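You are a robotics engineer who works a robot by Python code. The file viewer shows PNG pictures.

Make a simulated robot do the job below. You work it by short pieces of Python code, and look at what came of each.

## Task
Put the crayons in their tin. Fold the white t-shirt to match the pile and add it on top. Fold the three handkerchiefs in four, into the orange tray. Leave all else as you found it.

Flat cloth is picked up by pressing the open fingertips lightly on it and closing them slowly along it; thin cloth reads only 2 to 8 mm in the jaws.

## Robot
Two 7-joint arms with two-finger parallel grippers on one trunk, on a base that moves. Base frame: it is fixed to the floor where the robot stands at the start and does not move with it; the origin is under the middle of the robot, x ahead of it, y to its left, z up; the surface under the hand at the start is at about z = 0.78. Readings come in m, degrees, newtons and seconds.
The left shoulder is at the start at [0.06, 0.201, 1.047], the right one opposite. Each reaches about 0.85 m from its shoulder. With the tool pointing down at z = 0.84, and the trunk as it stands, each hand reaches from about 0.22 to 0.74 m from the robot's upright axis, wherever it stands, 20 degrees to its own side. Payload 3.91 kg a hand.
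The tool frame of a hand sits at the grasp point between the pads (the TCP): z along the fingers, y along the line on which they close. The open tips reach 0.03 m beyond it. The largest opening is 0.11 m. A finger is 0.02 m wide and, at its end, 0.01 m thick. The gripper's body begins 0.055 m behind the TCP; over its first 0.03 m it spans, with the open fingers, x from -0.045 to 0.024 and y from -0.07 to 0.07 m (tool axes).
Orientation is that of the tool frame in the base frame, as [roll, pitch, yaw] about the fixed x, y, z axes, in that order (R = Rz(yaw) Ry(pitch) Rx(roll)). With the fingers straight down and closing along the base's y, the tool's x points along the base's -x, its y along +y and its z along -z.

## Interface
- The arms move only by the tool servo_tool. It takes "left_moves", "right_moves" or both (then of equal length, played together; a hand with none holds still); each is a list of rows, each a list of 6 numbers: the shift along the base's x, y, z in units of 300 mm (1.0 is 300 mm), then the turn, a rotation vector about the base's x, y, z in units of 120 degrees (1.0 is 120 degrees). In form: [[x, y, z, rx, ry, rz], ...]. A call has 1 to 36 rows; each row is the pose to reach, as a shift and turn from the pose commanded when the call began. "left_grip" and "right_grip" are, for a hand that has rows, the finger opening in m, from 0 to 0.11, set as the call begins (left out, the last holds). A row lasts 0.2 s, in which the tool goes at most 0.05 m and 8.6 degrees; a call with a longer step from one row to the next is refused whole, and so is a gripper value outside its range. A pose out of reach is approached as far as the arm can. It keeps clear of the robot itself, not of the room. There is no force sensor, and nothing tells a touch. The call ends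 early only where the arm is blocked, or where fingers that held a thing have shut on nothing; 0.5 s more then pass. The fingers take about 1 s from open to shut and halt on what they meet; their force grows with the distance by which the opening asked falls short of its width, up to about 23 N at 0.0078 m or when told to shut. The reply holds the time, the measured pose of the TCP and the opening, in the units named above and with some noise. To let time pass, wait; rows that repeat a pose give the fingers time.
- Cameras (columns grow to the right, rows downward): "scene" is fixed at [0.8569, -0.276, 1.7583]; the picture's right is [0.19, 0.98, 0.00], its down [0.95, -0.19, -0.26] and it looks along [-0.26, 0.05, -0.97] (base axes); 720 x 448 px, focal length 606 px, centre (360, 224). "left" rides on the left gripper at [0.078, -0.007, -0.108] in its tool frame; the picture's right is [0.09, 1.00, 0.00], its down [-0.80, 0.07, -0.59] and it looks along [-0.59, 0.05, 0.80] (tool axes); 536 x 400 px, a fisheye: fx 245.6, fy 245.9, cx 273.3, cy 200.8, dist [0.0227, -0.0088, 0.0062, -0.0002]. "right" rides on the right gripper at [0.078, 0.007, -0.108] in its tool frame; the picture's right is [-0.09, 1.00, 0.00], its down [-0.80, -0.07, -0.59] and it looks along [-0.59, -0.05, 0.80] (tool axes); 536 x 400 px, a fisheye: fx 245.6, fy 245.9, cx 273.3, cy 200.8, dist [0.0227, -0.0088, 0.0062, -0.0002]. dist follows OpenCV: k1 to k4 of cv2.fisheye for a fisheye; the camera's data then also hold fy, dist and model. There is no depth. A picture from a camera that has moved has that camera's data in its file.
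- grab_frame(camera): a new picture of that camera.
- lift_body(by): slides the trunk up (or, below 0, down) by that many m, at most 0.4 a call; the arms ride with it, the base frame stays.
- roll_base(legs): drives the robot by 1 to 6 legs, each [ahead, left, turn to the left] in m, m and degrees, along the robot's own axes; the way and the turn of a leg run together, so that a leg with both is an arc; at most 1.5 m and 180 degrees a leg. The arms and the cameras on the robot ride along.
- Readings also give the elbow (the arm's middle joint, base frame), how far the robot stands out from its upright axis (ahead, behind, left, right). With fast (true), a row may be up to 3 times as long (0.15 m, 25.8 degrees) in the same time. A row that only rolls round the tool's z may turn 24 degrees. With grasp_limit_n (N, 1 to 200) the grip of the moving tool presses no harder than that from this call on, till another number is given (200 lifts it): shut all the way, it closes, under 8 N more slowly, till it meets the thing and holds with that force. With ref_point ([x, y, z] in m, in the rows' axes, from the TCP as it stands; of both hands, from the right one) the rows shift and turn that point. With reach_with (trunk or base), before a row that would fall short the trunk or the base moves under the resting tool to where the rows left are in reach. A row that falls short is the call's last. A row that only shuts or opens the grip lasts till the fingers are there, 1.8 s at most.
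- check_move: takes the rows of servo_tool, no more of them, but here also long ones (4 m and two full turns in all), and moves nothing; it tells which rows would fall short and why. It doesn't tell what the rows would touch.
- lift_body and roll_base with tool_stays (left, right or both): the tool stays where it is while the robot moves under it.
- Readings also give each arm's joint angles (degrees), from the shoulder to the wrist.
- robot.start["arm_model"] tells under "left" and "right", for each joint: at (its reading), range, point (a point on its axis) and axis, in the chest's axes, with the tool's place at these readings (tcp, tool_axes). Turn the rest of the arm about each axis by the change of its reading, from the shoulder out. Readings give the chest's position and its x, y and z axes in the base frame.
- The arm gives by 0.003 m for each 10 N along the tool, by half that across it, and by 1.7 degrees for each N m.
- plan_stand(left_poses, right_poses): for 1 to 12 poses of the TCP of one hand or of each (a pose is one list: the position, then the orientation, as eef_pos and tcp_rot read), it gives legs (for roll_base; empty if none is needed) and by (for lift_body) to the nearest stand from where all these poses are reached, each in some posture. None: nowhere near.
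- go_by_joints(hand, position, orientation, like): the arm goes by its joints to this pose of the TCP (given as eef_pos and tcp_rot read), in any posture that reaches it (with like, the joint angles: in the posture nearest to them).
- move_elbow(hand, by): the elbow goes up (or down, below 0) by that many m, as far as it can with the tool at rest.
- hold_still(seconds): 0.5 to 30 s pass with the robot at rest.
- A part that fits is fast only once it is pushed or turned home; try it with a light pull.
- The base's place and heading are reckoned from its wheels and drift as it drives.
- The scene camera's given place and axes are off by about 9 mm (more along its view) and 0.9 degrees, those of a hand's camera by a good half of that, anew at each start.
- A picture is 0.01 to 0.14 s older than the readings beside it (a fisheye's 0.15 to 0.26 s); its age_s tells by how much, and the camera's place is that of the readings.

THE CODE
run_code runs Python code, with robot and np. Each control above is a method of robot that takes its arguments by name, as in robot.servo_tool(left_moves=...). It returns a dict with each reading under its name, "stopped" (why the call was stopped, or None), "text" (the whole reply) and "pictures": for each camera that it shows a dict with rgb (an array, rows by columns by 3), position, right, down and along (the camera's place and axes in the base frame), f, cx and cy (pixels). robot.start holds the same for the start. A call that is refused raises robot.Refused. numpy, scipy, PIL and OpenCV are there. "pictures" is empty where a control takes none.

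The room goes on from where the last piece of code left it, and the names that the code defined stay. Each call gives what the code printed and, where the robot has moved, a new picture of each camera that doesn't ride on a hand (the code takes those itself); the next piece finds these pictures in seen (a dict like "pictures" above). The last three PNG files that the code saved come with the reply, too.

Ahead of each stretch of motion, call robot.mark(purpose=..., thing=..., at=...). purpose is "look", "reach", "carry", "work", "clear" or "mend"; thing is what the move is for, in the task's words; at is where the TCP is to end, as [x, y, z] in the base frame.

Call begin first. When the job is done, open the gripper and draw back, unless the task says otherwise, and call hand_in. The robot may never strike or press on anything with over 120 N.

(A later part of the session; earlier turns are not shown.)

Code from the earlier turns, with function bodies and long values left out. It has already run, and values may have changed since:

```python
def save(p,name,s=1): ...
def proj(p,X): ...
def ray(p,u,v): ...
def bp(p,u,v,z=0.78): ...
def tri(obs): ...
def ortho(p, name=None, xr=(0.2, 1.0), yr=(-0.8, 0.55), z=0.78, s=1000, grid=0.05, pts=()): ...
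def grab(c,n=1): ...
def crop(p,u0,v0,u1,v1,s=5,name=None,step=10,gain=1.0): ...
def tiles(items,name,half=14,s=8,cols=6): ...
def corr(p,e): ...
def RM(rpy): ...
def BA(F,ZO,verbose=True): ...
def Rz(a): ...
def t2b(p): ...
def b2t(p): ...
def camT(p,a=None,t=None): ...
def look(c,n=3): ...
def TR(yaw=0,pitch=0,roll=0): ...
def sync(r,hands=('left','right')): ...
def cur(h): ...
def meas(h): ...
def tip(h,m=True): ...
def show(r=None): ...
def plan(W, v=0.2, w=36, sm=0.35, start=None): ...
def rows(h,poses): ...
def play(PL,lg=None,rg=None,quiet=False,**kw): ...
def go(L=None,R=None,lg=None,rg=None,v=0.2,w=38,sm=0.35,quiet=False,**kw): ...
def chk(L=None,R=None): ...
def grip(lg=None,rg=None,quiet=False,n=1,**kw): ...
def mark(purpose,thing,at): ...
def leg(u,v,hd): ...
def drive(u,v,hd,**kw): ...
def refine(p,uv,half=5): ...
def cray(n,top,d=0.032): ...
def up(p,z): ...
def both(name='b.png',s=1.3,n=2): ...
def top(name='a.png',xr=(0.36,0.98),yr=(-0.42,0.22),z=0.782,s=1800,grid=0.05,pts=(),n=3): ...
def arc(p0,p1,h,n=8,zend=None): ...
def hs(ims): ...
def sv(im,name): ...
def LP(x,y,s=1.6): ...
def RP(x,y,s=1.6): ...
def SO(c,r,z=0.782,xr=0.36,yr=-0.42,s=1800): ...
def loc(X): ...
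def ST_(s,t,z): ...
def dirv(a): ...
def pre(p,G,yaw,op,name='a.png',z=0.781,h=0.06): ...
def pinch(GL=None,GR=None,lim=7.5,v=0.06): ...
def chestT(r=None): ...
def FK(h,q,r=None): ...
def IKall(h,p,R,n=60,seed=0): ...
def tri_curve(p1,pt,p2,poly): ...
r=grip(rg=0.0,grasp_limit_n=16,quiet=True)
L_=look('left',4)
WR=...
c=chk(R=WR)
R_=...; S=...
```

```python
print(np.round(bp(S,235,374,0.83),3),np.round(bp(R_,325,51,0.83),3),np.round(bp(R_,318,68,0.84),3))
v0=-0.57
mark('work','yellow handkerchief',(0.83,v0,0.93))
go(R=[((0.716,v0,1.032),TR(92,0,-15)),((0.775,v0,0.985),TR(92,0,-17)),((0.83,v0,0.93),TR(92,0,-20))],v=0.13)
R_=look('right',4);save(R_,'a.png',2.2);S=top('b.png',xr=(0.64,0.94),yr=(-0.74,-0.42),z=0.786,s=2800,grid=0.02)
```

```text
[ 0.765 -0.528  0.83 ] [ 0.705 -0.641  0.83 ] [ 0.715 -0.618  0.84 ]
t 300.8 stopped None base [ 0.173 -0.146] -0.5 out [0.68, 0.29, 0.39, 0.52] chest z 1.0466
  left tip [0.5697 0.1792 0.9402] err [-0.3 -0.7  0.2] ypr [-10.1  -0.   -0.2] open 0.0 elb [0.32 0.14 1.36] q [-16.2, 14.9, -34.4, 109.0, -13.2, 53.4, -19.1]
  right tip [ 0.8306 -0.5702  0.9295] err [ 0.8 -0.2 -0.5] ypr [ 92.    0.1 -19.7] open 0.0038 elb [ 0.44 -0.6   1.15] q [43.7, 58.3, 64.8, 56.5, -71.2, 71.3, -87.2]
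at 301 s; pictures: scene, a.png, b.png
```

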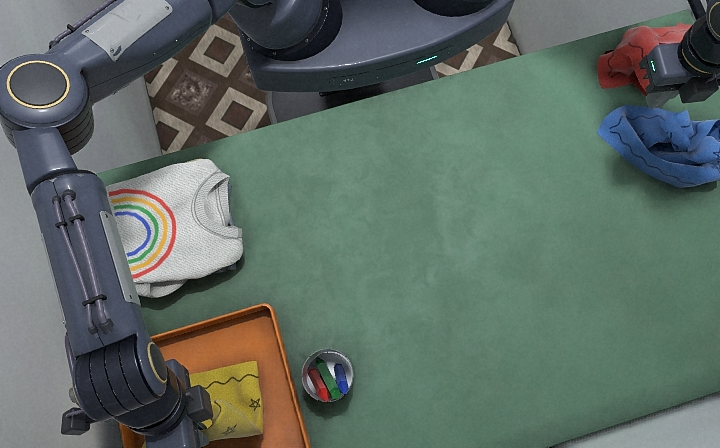

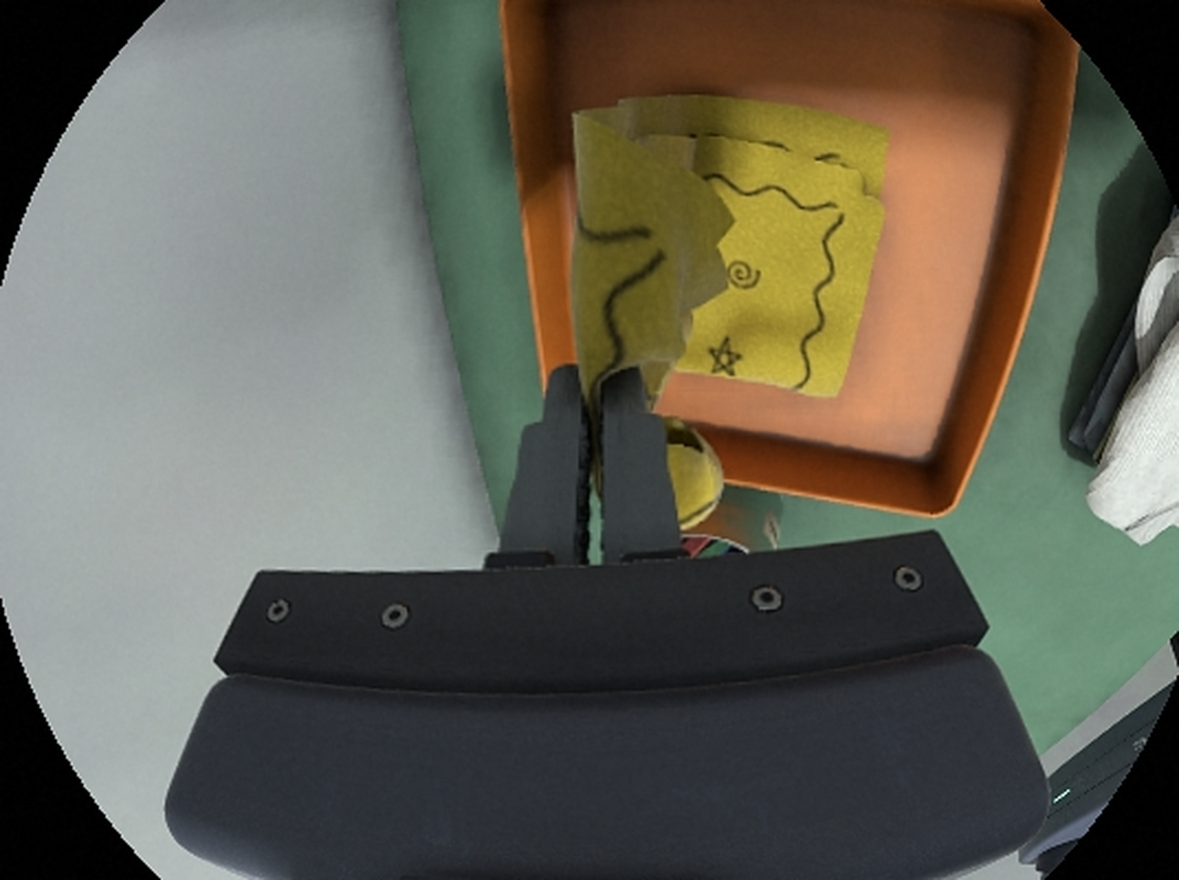

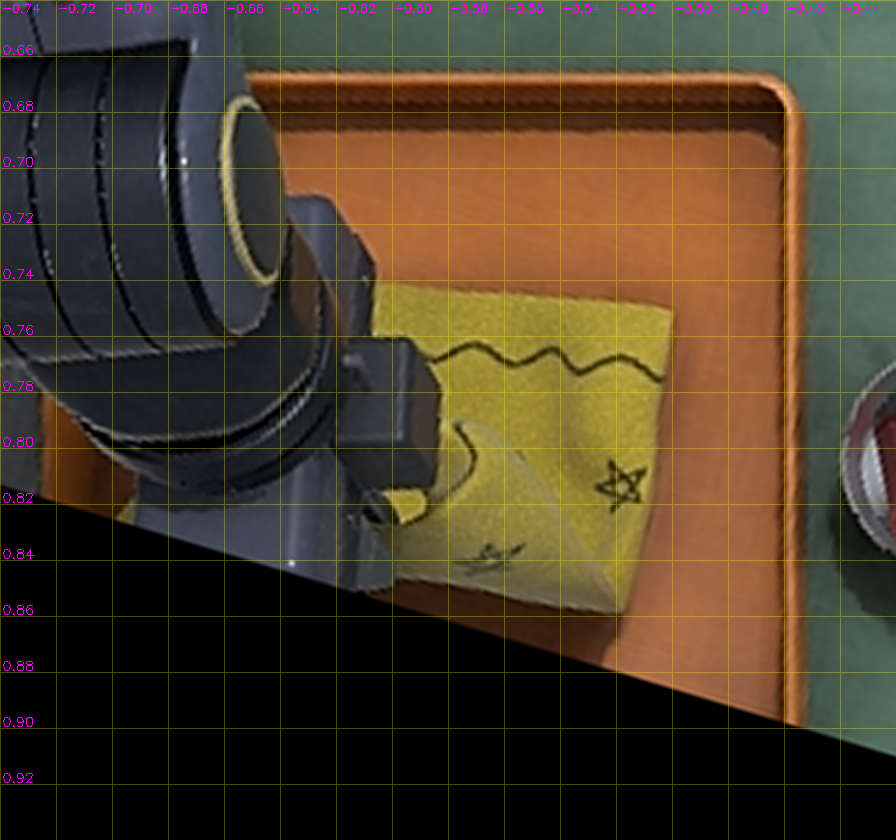

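```python
ortho(R_,'c.png',xr=(0.68,0.92),yr=(-0.70,-0.46),z=0.787,s=3500,grid=0.02)
mark('work','yellow handkerchief',(0.782,-0.568,0.808))
go(R=[((0.856,-0.576,0.893),TR(88,0,-21)),((0.84,-0.574,0.865),TR(86,0,-22)),((0.81,-0.571,0.838),TR(85,0,-23)),((0.782,-0.568,0.81),TR(85,0,-24))],v=0.09)
R_=look('right',4);save(R_,'a.png',2.2);S=top('b.png',xr=(0.64,0.94),yr=(-0.74,-0.42),z=0.786,s=2800,grid=0.02)
```

```text
t 303.4 stopped None base [ 0.173 -0.146] -0.5 out [0.63, 0.29, 0.39, 0.56] chest z 1.0462
  left tip [0.5698 0.1792 0.9401] err [-0.2 -0.7  0.1] ypr [-10.1  -0.   -0.2] open 0.0 elb [0.32 0.14 1.36] q [-16.2, 14.9, -34.4, 108.9, -13.1, 53.4, -19.1]
  right tip [ 0.7818 -0.5682  0.8093] err [-0.  -0.3 -0.6] ypr [ 85.    0.2 -23.7] open 0.0038 elb [ 0.4  -0.64  1.12] q [55.6, 61.1, 58.6, 79.3, -83.7, 51.0, -65.7]
at 303 s; pictures: scene, c.png, a.png, b.png
```

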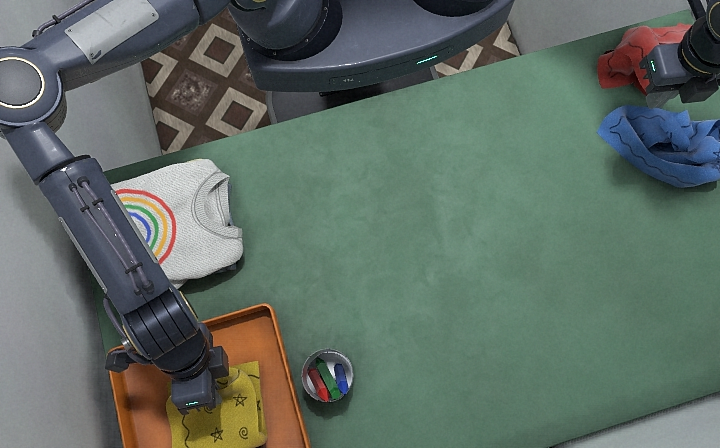

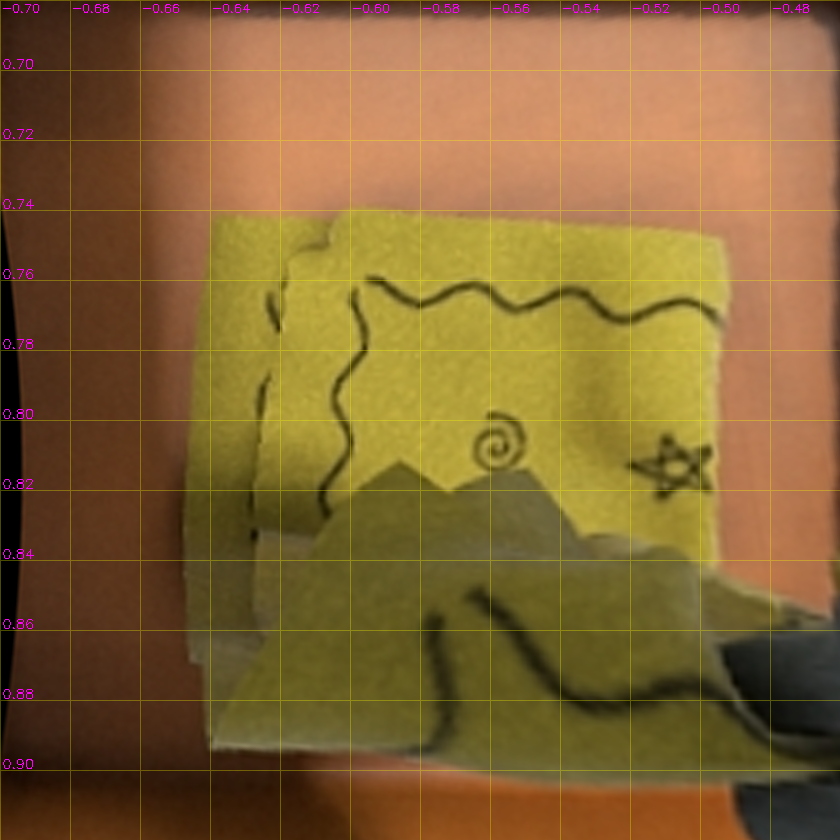

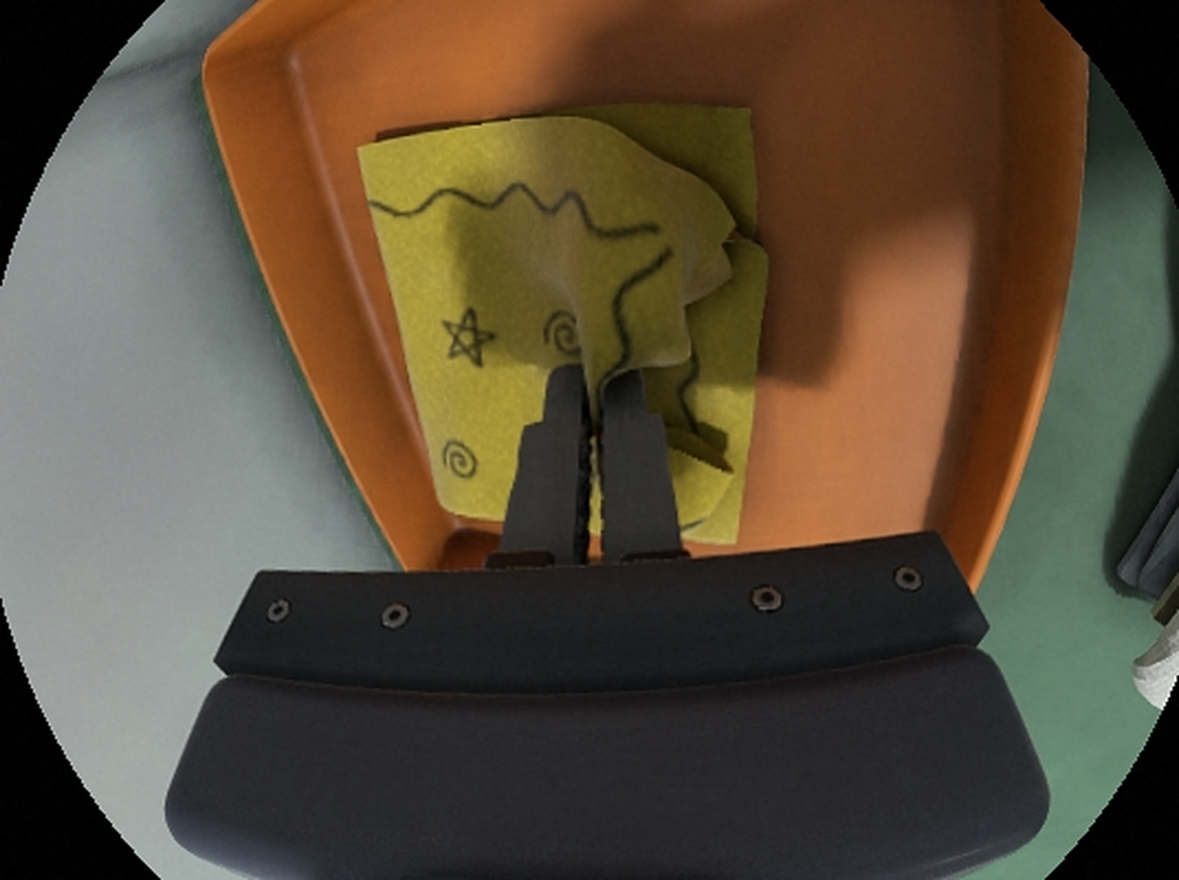

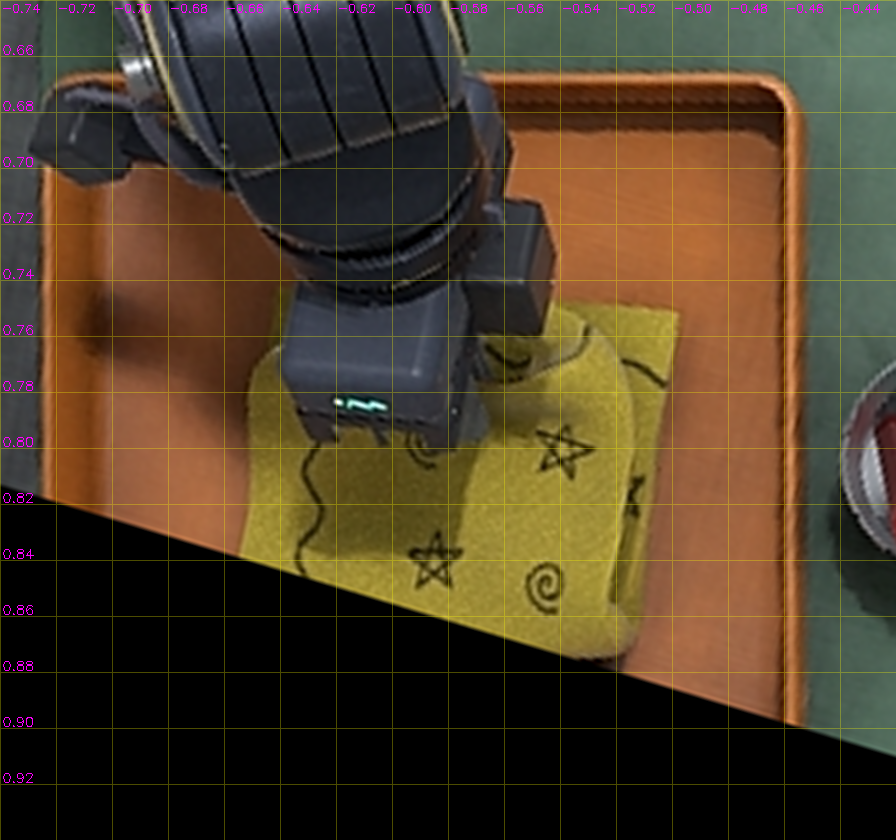

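```python
go(R=[((0.778,-0.562,0.80),TR(85,0,-24))],v=0.05,quiet=True)
mark('clear','yellow handkerchief',(0.73,-0.55,0.92))
grip(rg=0.03,quiet=True)
go(R=[((0.768,-0.562,0.825),TR(85,0,-22)),((0.745,-0.55,0.90),TR(85,0,-12))],v=0.12)
R_=look('right',4);save(R_,'a.png',2.2);S=top('b.png',xr=(0.64,0.94),yr=(-0.74,-0.42),z=0.786,s=2800,grid=0.02)
ortho(R_,'c.png',xr=(0.68,0.92),yr=(-0.70,-0.46),z=0.79,s=3500,grid=0.02);
```

```text
t 307.1 stopped None base [ 0.173 -0.146] -0.5 out [0.61, 0.29, 0.39, 0.54] chest z 1.0453
  left tip [0.5698 0.1792 0.9401] err [-0.2 -0.7  0.1] ypr [-10.1  -0.   -0.2] open 0.0 elb [0.32 0.14 1.36] q [-16.3, 14.8, -34.4, 108.9, -13.2, 53.6, -19.0]
  right tip [ 0.7452 -0.5497  0.8999] err [ 0.2  0.3 -0.1] ypr [ 85.   -0.1 -12. ] open 0.0296 elb [ 0.39 -0.62  1.17] q [51.7, 51.4, 62.8, 77.0, -69.3, 70.9, -70.5]
at 307 s; pictures: scene, a.png, b.png, c.png
```

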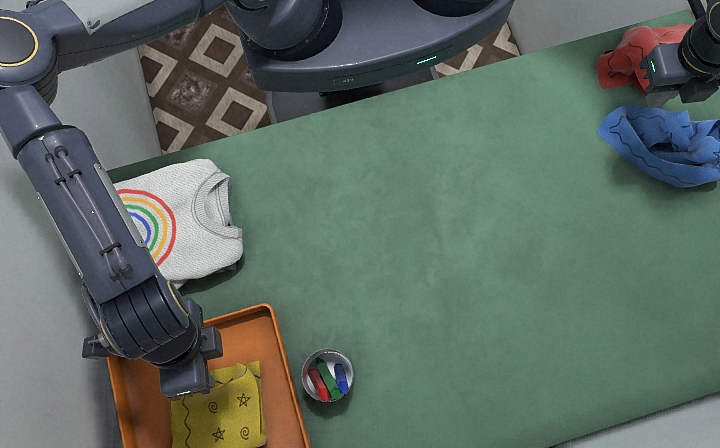

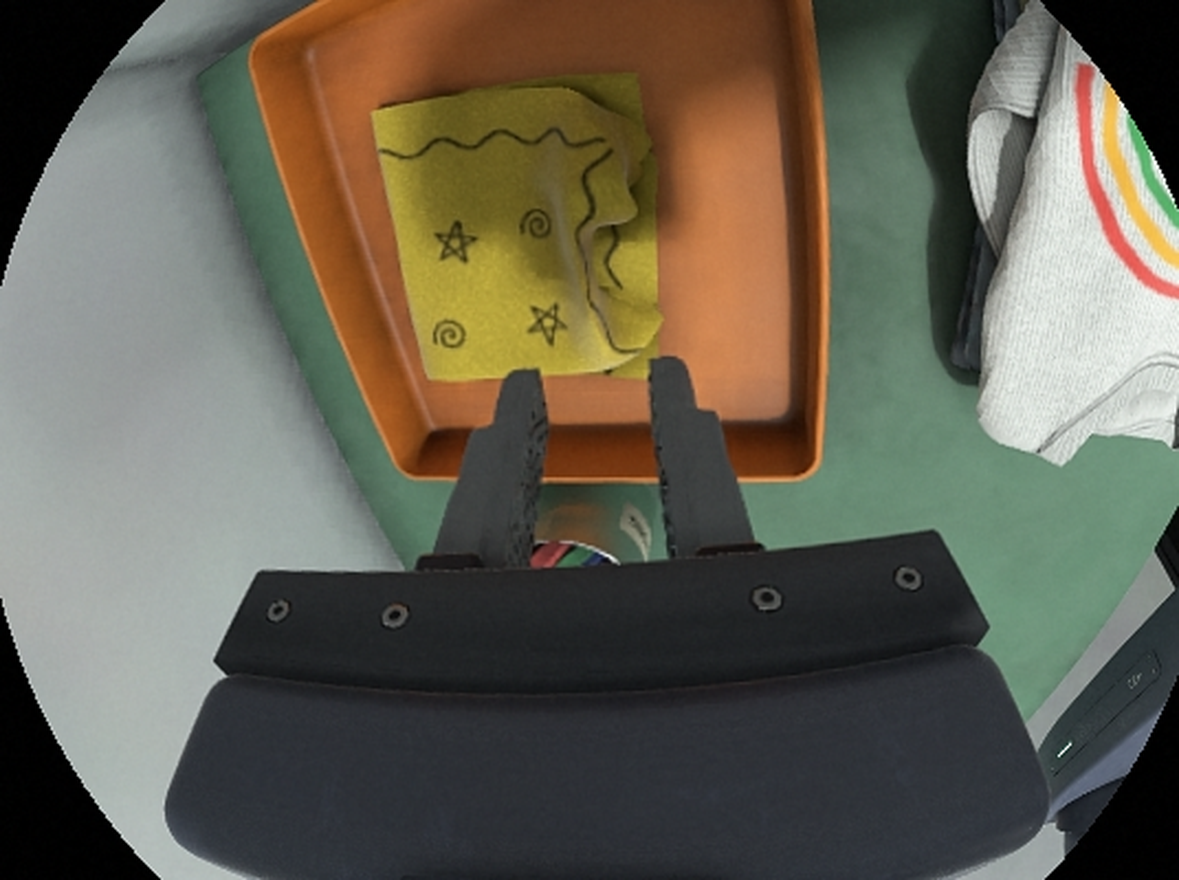

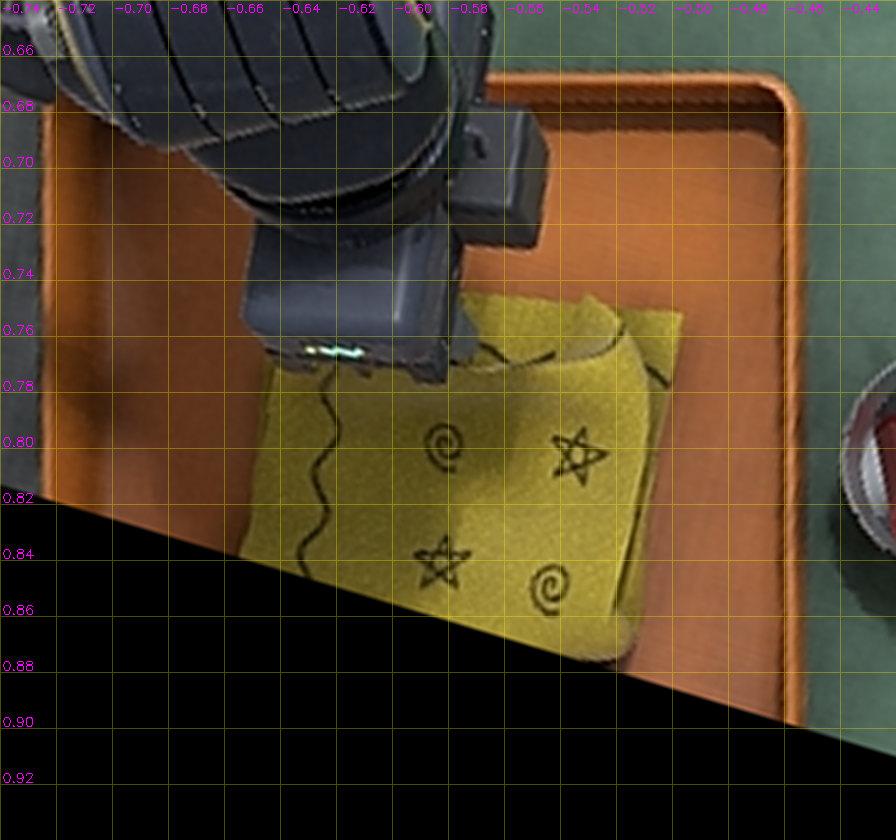

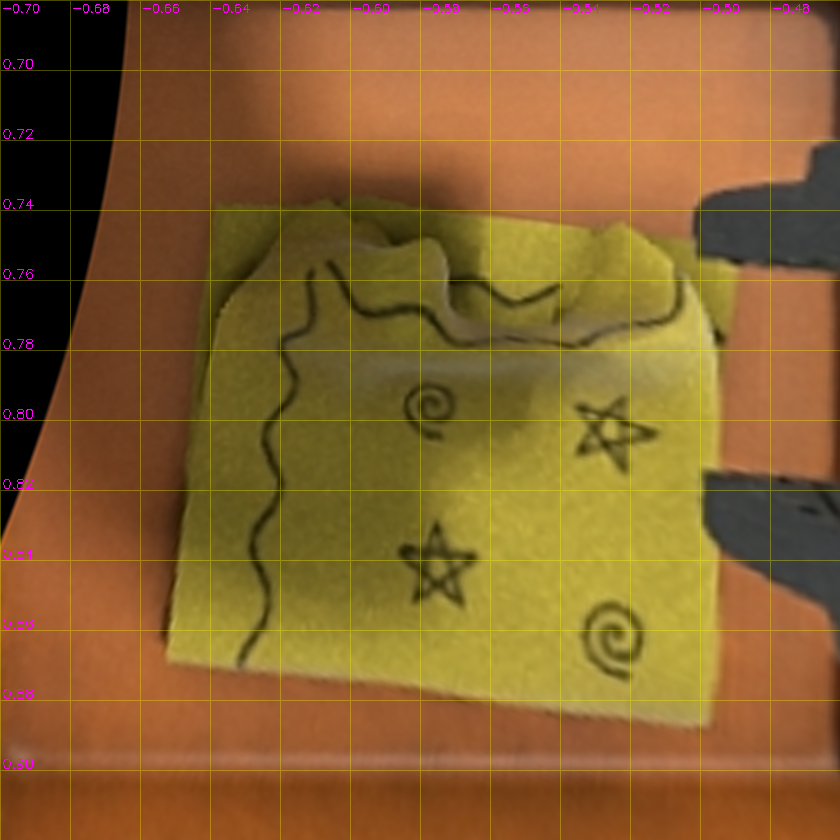

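```python
R_=look('right',8);S=look('scene',8)
sv(hs([crop(R_,220,25,320,185,6,gain=1.4),crop(S,170,345,280,430,8,gain=1.3)]),'a.png')
```

```text
at 307 s; pictures: a.png
```

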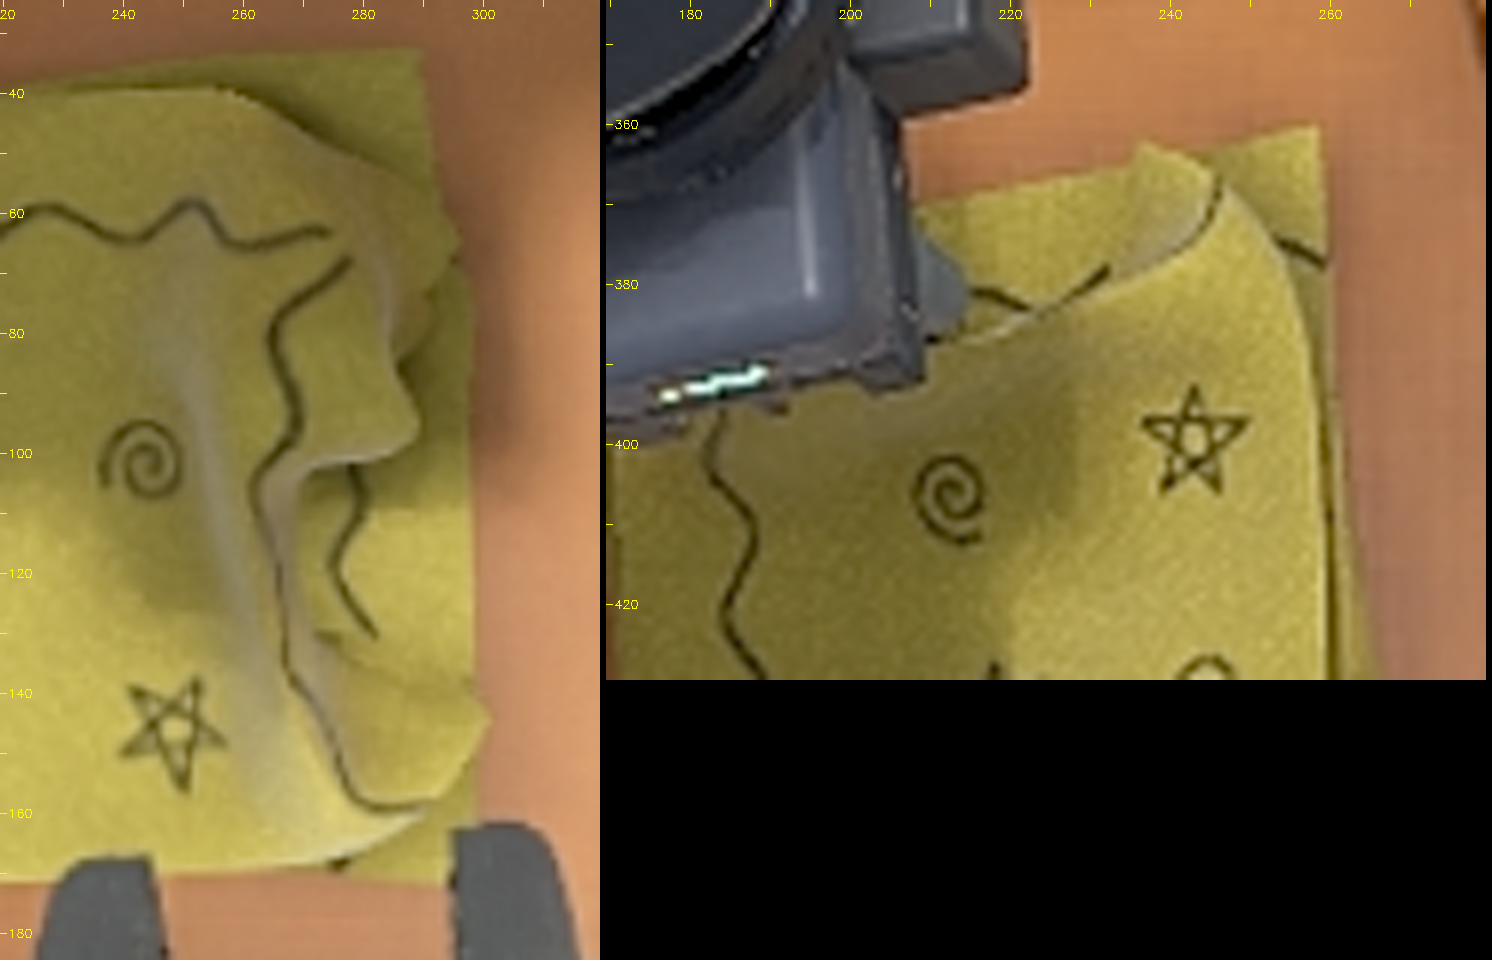

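```python
G=np.array([0.757,-0.568,0.788])
mark('work','yellow handkerchief',G)
go(R=[((0.75,-0.562,0.86),TR(30,0,-3)),(up(G,0.825),TR(-4)),(G,None)],rg=0.072,v=0.1,quiet=True)
e=(meas('right')[0]-cur('right')[0])[2];print('press',e,tip('right'))
R_=look('right',4);crop(R_,120,40,420,260,4,'a.png',gain=1.3);
```

```text
press 0.0007999999999998009 [ 0.75697015 -0.56794865  0.78880041]
at 311 s; pictures: scene, a.png
```

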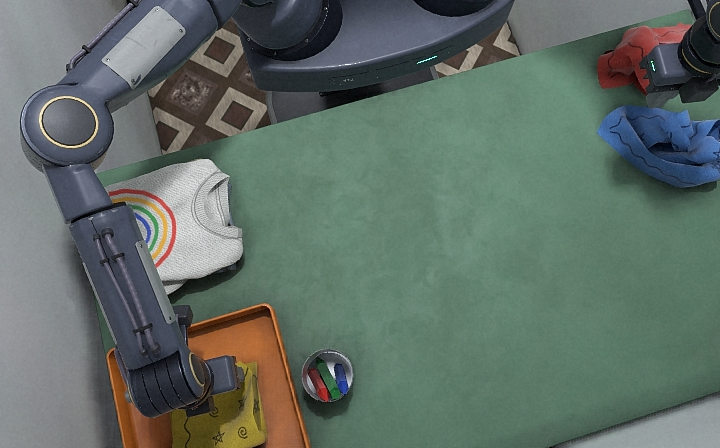

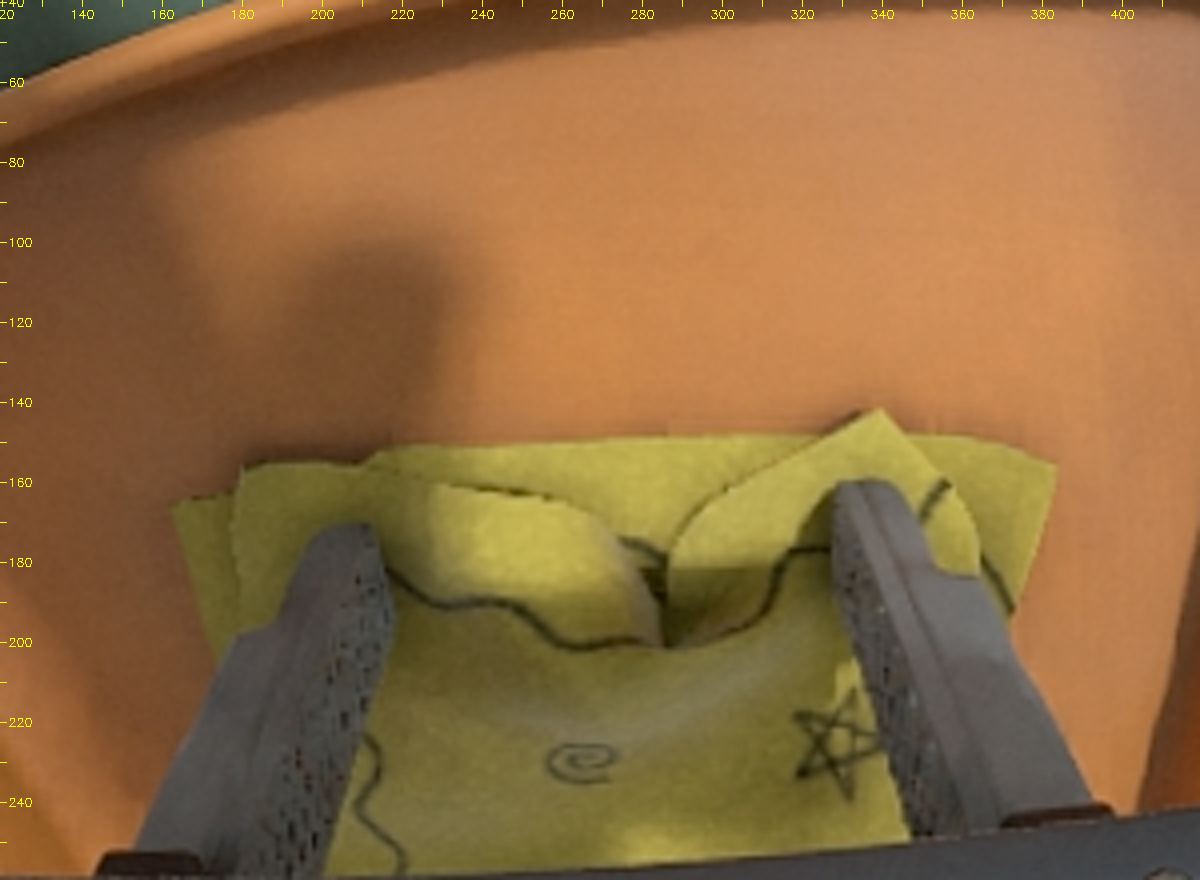

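```python
go(R=[(G+[0,0.004,-0.0003],None)],rg=0.108,v=0.01,quiet=True)
R_=look('right',4);crop(R_,120,40,420,260,4,'a.png',gain=1.3);show()
```

```text
t 316.9 stopped None base [ 0.173 -0.146] -0.5 out [0.63, 0.29, 0.39, 0.52] chest z 1.0464
  left tip [0.5697 0.1793 0.9401] err [-0.2 -0.6  0.1] ypr [-10.1  -0.   -0.2] open 0.0 elb [0.32 0.14 1.36] q [-16.2, 14.9, -34.4, 109.0, -13.2, 53.4, -19.1]
  right tip [ 0.7569 -0.5643  0.7879] err [-0.1 -0.5  0.2] ypr [-3.9 -0.   0.4] open 0.1082 elb [ 0.46 -0.59  1.11] q [42.1, 64.6, 47.8, 58.9, -65.1, 73.4, 9.0]
at 317 s; pictures: scene, a.png
```

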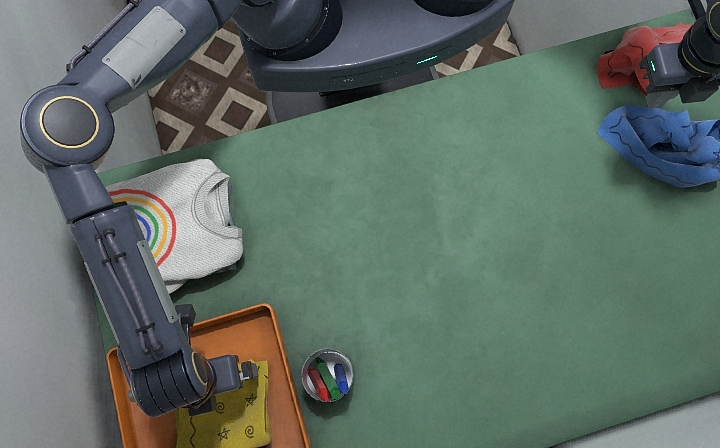

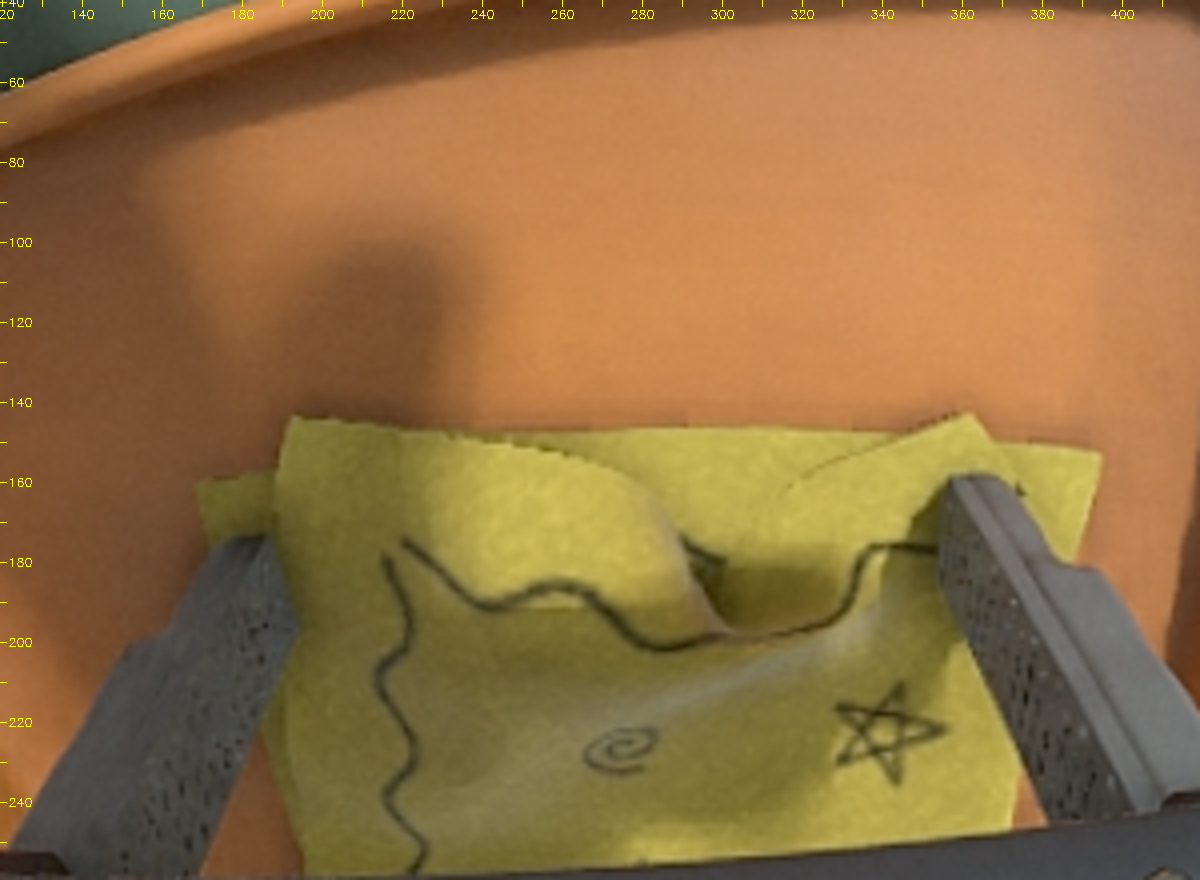

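```python
mark('work','yellow handkerchief',(0.745,-0.552,0.792))
go(R=[((0.76,-0.564,0.822),None)],v=0.1,quiet=True)
go(R=[((0.80,-0.556,0.825),TR(-4,5)),((0.818,-0.553,0.7925),TR(-4,5))],rg=0.018,v=0.1,quiet=True)
go(R=[((0.748,-0.551,0.7915),TR(-4,0))],v=0.06,quiet=True)
go(R=[((0.742,-0.551,0.82),None),((0.72,-0.53,0.90),TR(0))],v=0.15,quiet=True)
R_=look('right',4);crop(R_,150,60,400,260,4,'a.png',gain=1.3);show();S=top('b.png',xr=(0.64,0.94),yr=(-0.74,-0.42),z=0.79,s=2800,grid=0.02)
```

```text
t 324.0 stopped None base [ 0.173 -0.146] -0.5 out [0.6, 0.29, 0.39, 0.52] chest z 1.0449
  left tip [0.5698 0.1793 0.9401] err [-0.1 -0.6  0.1] ypr [-10.1  -0.   -0.2] open 0.0 elb [0.32 0.14 1.36] q [-16.3, 14.8, -34.4, 108.8, -13.2, 53.7, -19.0]
  right tip [ 0.7205 -0.5302  0.9001] err [ 0.6 -0.2  0.1] ypr [ 0.  -0.3  0.1] open 0.0174 elb [ 0.42 -0.59  1.19] q [43.4, 49.9, 53.4, 71.4, -59.2, 80.6, 11.5]
at 324 s; pictures: scene, a.png, b.png
```

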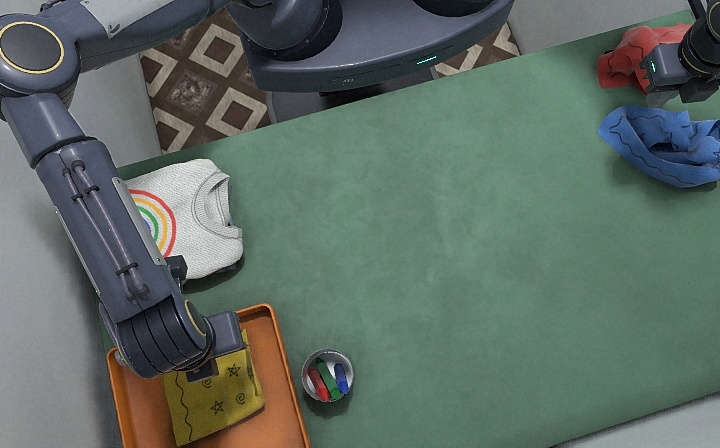

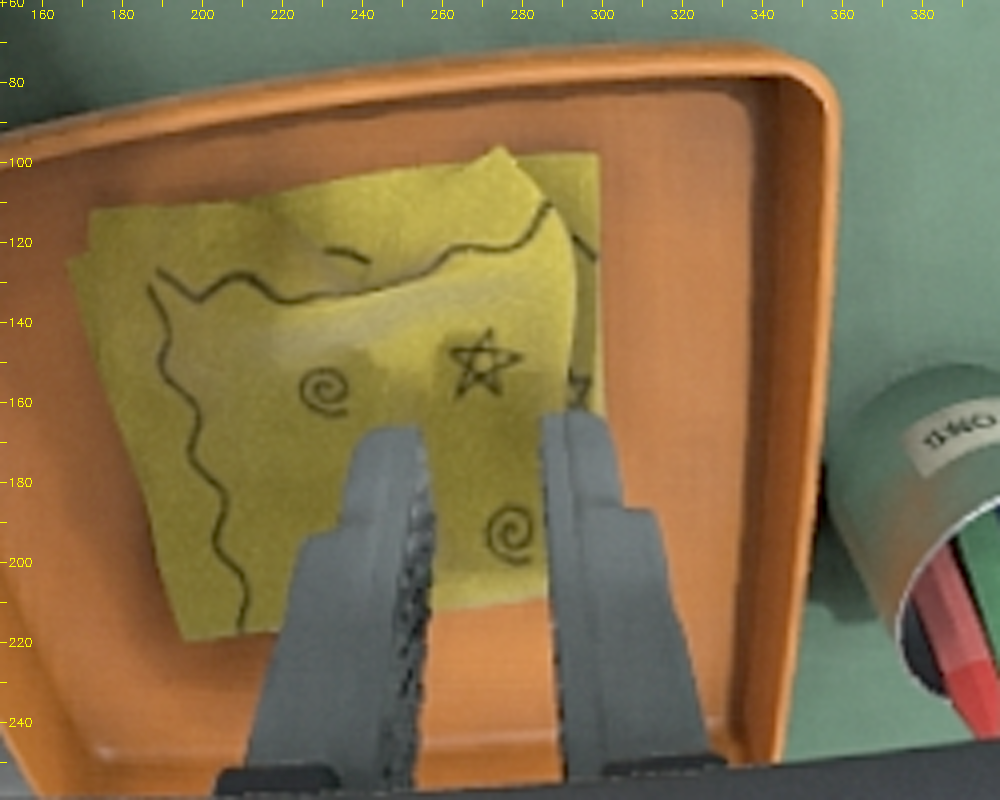

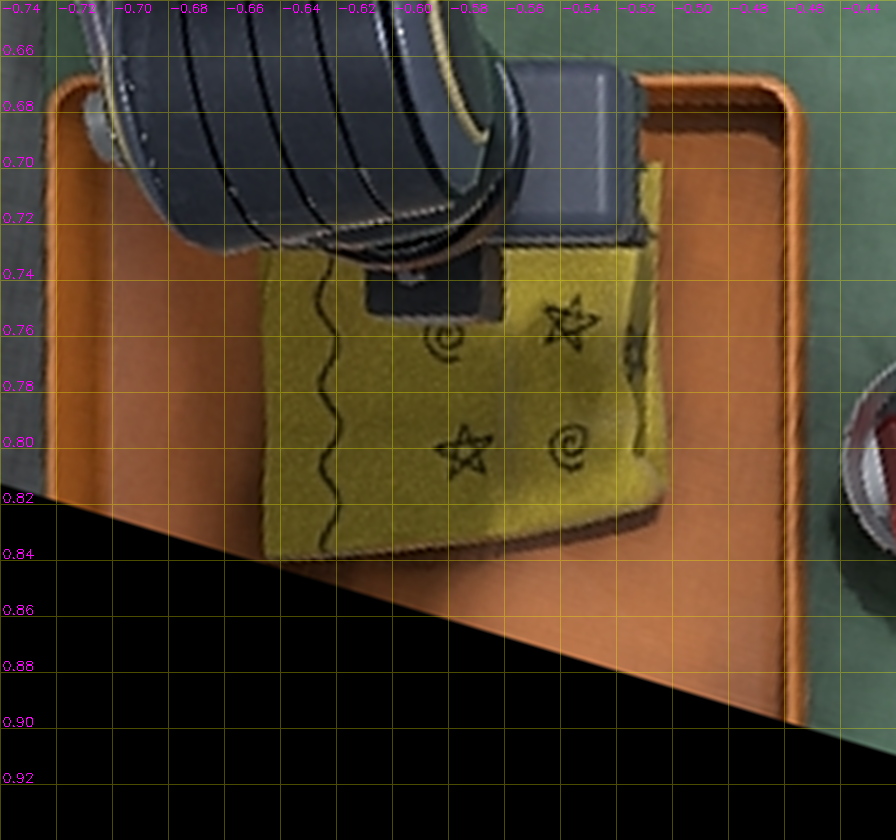

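```python
def sp(u,v,z=0.79): return proj(S,np.array([u,v,z]))
for n,a,b in[('spiral near',(0.761,-0.582),(230,158)),('star near',(0.755,-0.537),(270.5,150)),('spiral far',(0.800,-0.537),(277,193.5)),('line end far',(0.836,-0.625),(209,217))]:
    print(n,tri([(S,*sp(*a)),(R_,*b)]))
```

```text
spiral near (array([ 0.76065433, -0.58290742,  0.78497278]), [np.float64(0.0002639776084067316), np.float64(0.000263977608406745)])
star near (array([ 0.75457383, -0.53635073,  0.78770224]), [np.float64(0.0010954518225156687), np.float64(0.001095451822515814)])
spiral far (array([ 0.80034501, -0.53302927,  0.80659286]), [np.float64(0.0008492198986760161), np.float64(0.0008492198986759004)])
line end far (array([ 0.83588017, -0.62369471,  0.79632168]), [np.float64(0.00044622690450671804), np.float64(0.00044622690450676645)])
at 324 s; pictures: none, as the robot has not moved
```

```python
mark('work','yellow handkerchief',(0.803,-0.54,0.79))
go(R=[((0.79,-0.538,0.84),TR(0,6)),((0.803,-0.54,0.815),TR(0,6)),((0.803,-0.54,0.7895),TR(0,6))],v=0.12,quiet=True)
go(R=[((0.80,-0.542,0.815),None),((0.745,-0.562,0.822),TR(0)),((0.734,-0.565,0.81),None),((0.734,-0.565,0.7885),None)],v=0.12,quiet=True)
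mark('clear','yellow handkerchief',(0.62,-0.27,0.96))
go(R=[((0.734,-0.565,0.83),None),((0.70,-0.51,0.92),TR(5))],v=0.18,quiet=True)
R_=look('right',4);crop(R_,130,60,380,260,4,'a.png',gain=1.3);show();S=top('b.png',xr=(0.64,0.94),yr=(-0.74,-0.42),z=0.79,s=2800,grid=0.02)
```

```text
t 329.6 stopped None base [ 0.173 -0.146] -0.5 out [0.58, 0.29, 0.39, 0.52] chest z 1.046
  left tip [0.5698 0.1794 0.9401] err [-0.1 -0.5  0.1] ypr [-10.1  -0.   -0.2] open 0.0 elb [0.32 0.14 1.36] q [-16.2, 14.9, -34.4, 108.9, -13.1, 53.5, -19.1]
  right tip [ 0.7003 -0.5101  0.9203] err [ 0.3 -0.2  0.3] ypr [ 4.8 -0.1  0.1] open 0.0174 elb [ 0.4  -0.59  1.21] q [45.1, 46.0, 56.2, 78.0, -58.0, 80.5, 10.7]
at 330 s; pictures: scene, a.png, b.png
```

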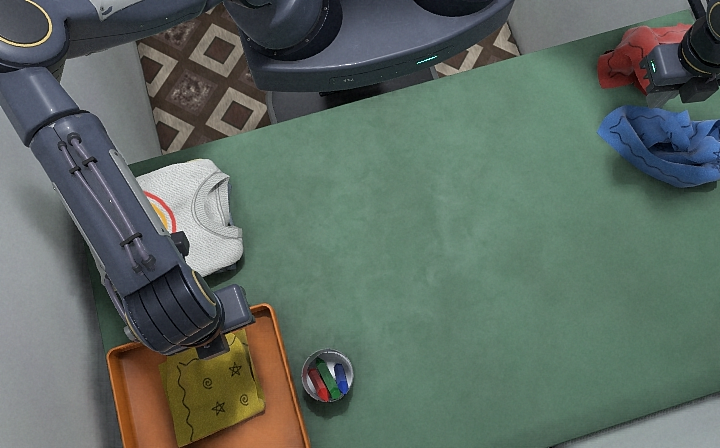

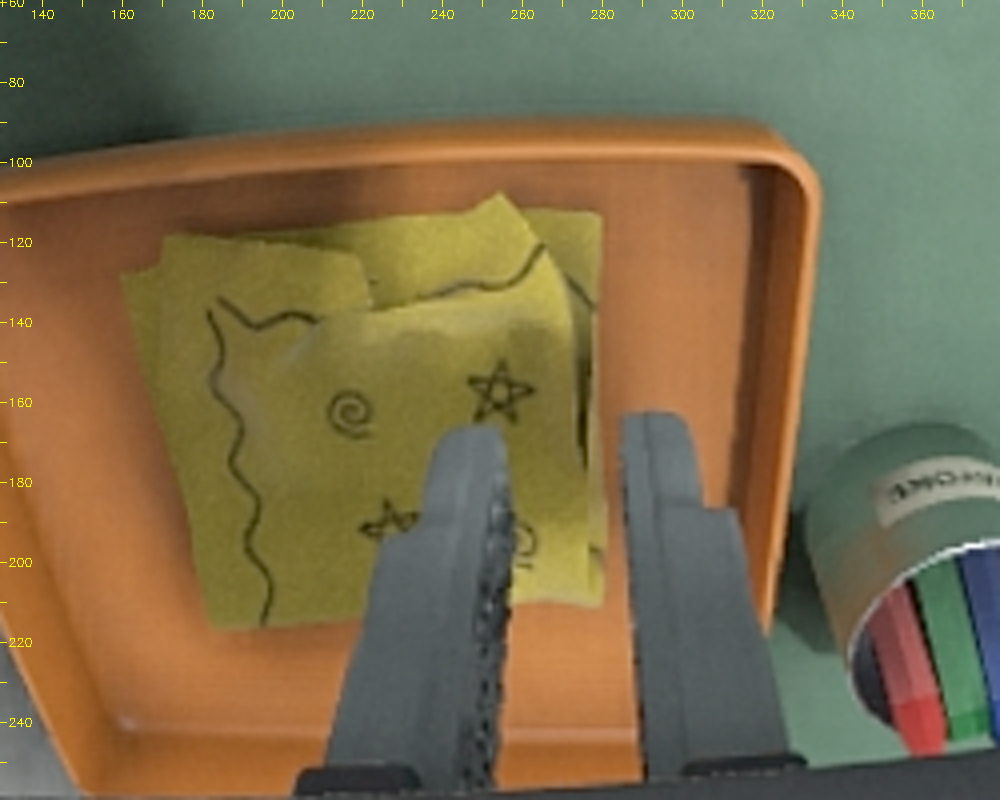

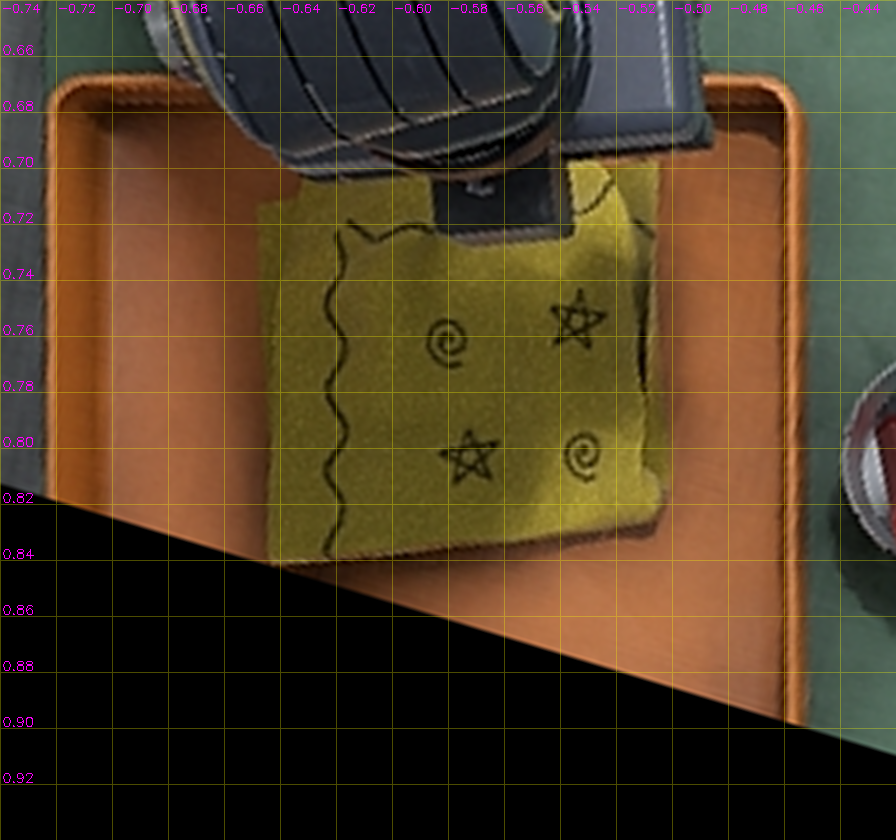

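```python
L_=look('left',8);S=look('scene',8)
crop(L_,245,45,440,210,7,'a.png',gain=1.4)
crop(S,585,90,720,200,9,'b.png',gain=1.4);
```

```text
at 330 s; pictures: a.png, b.png
```

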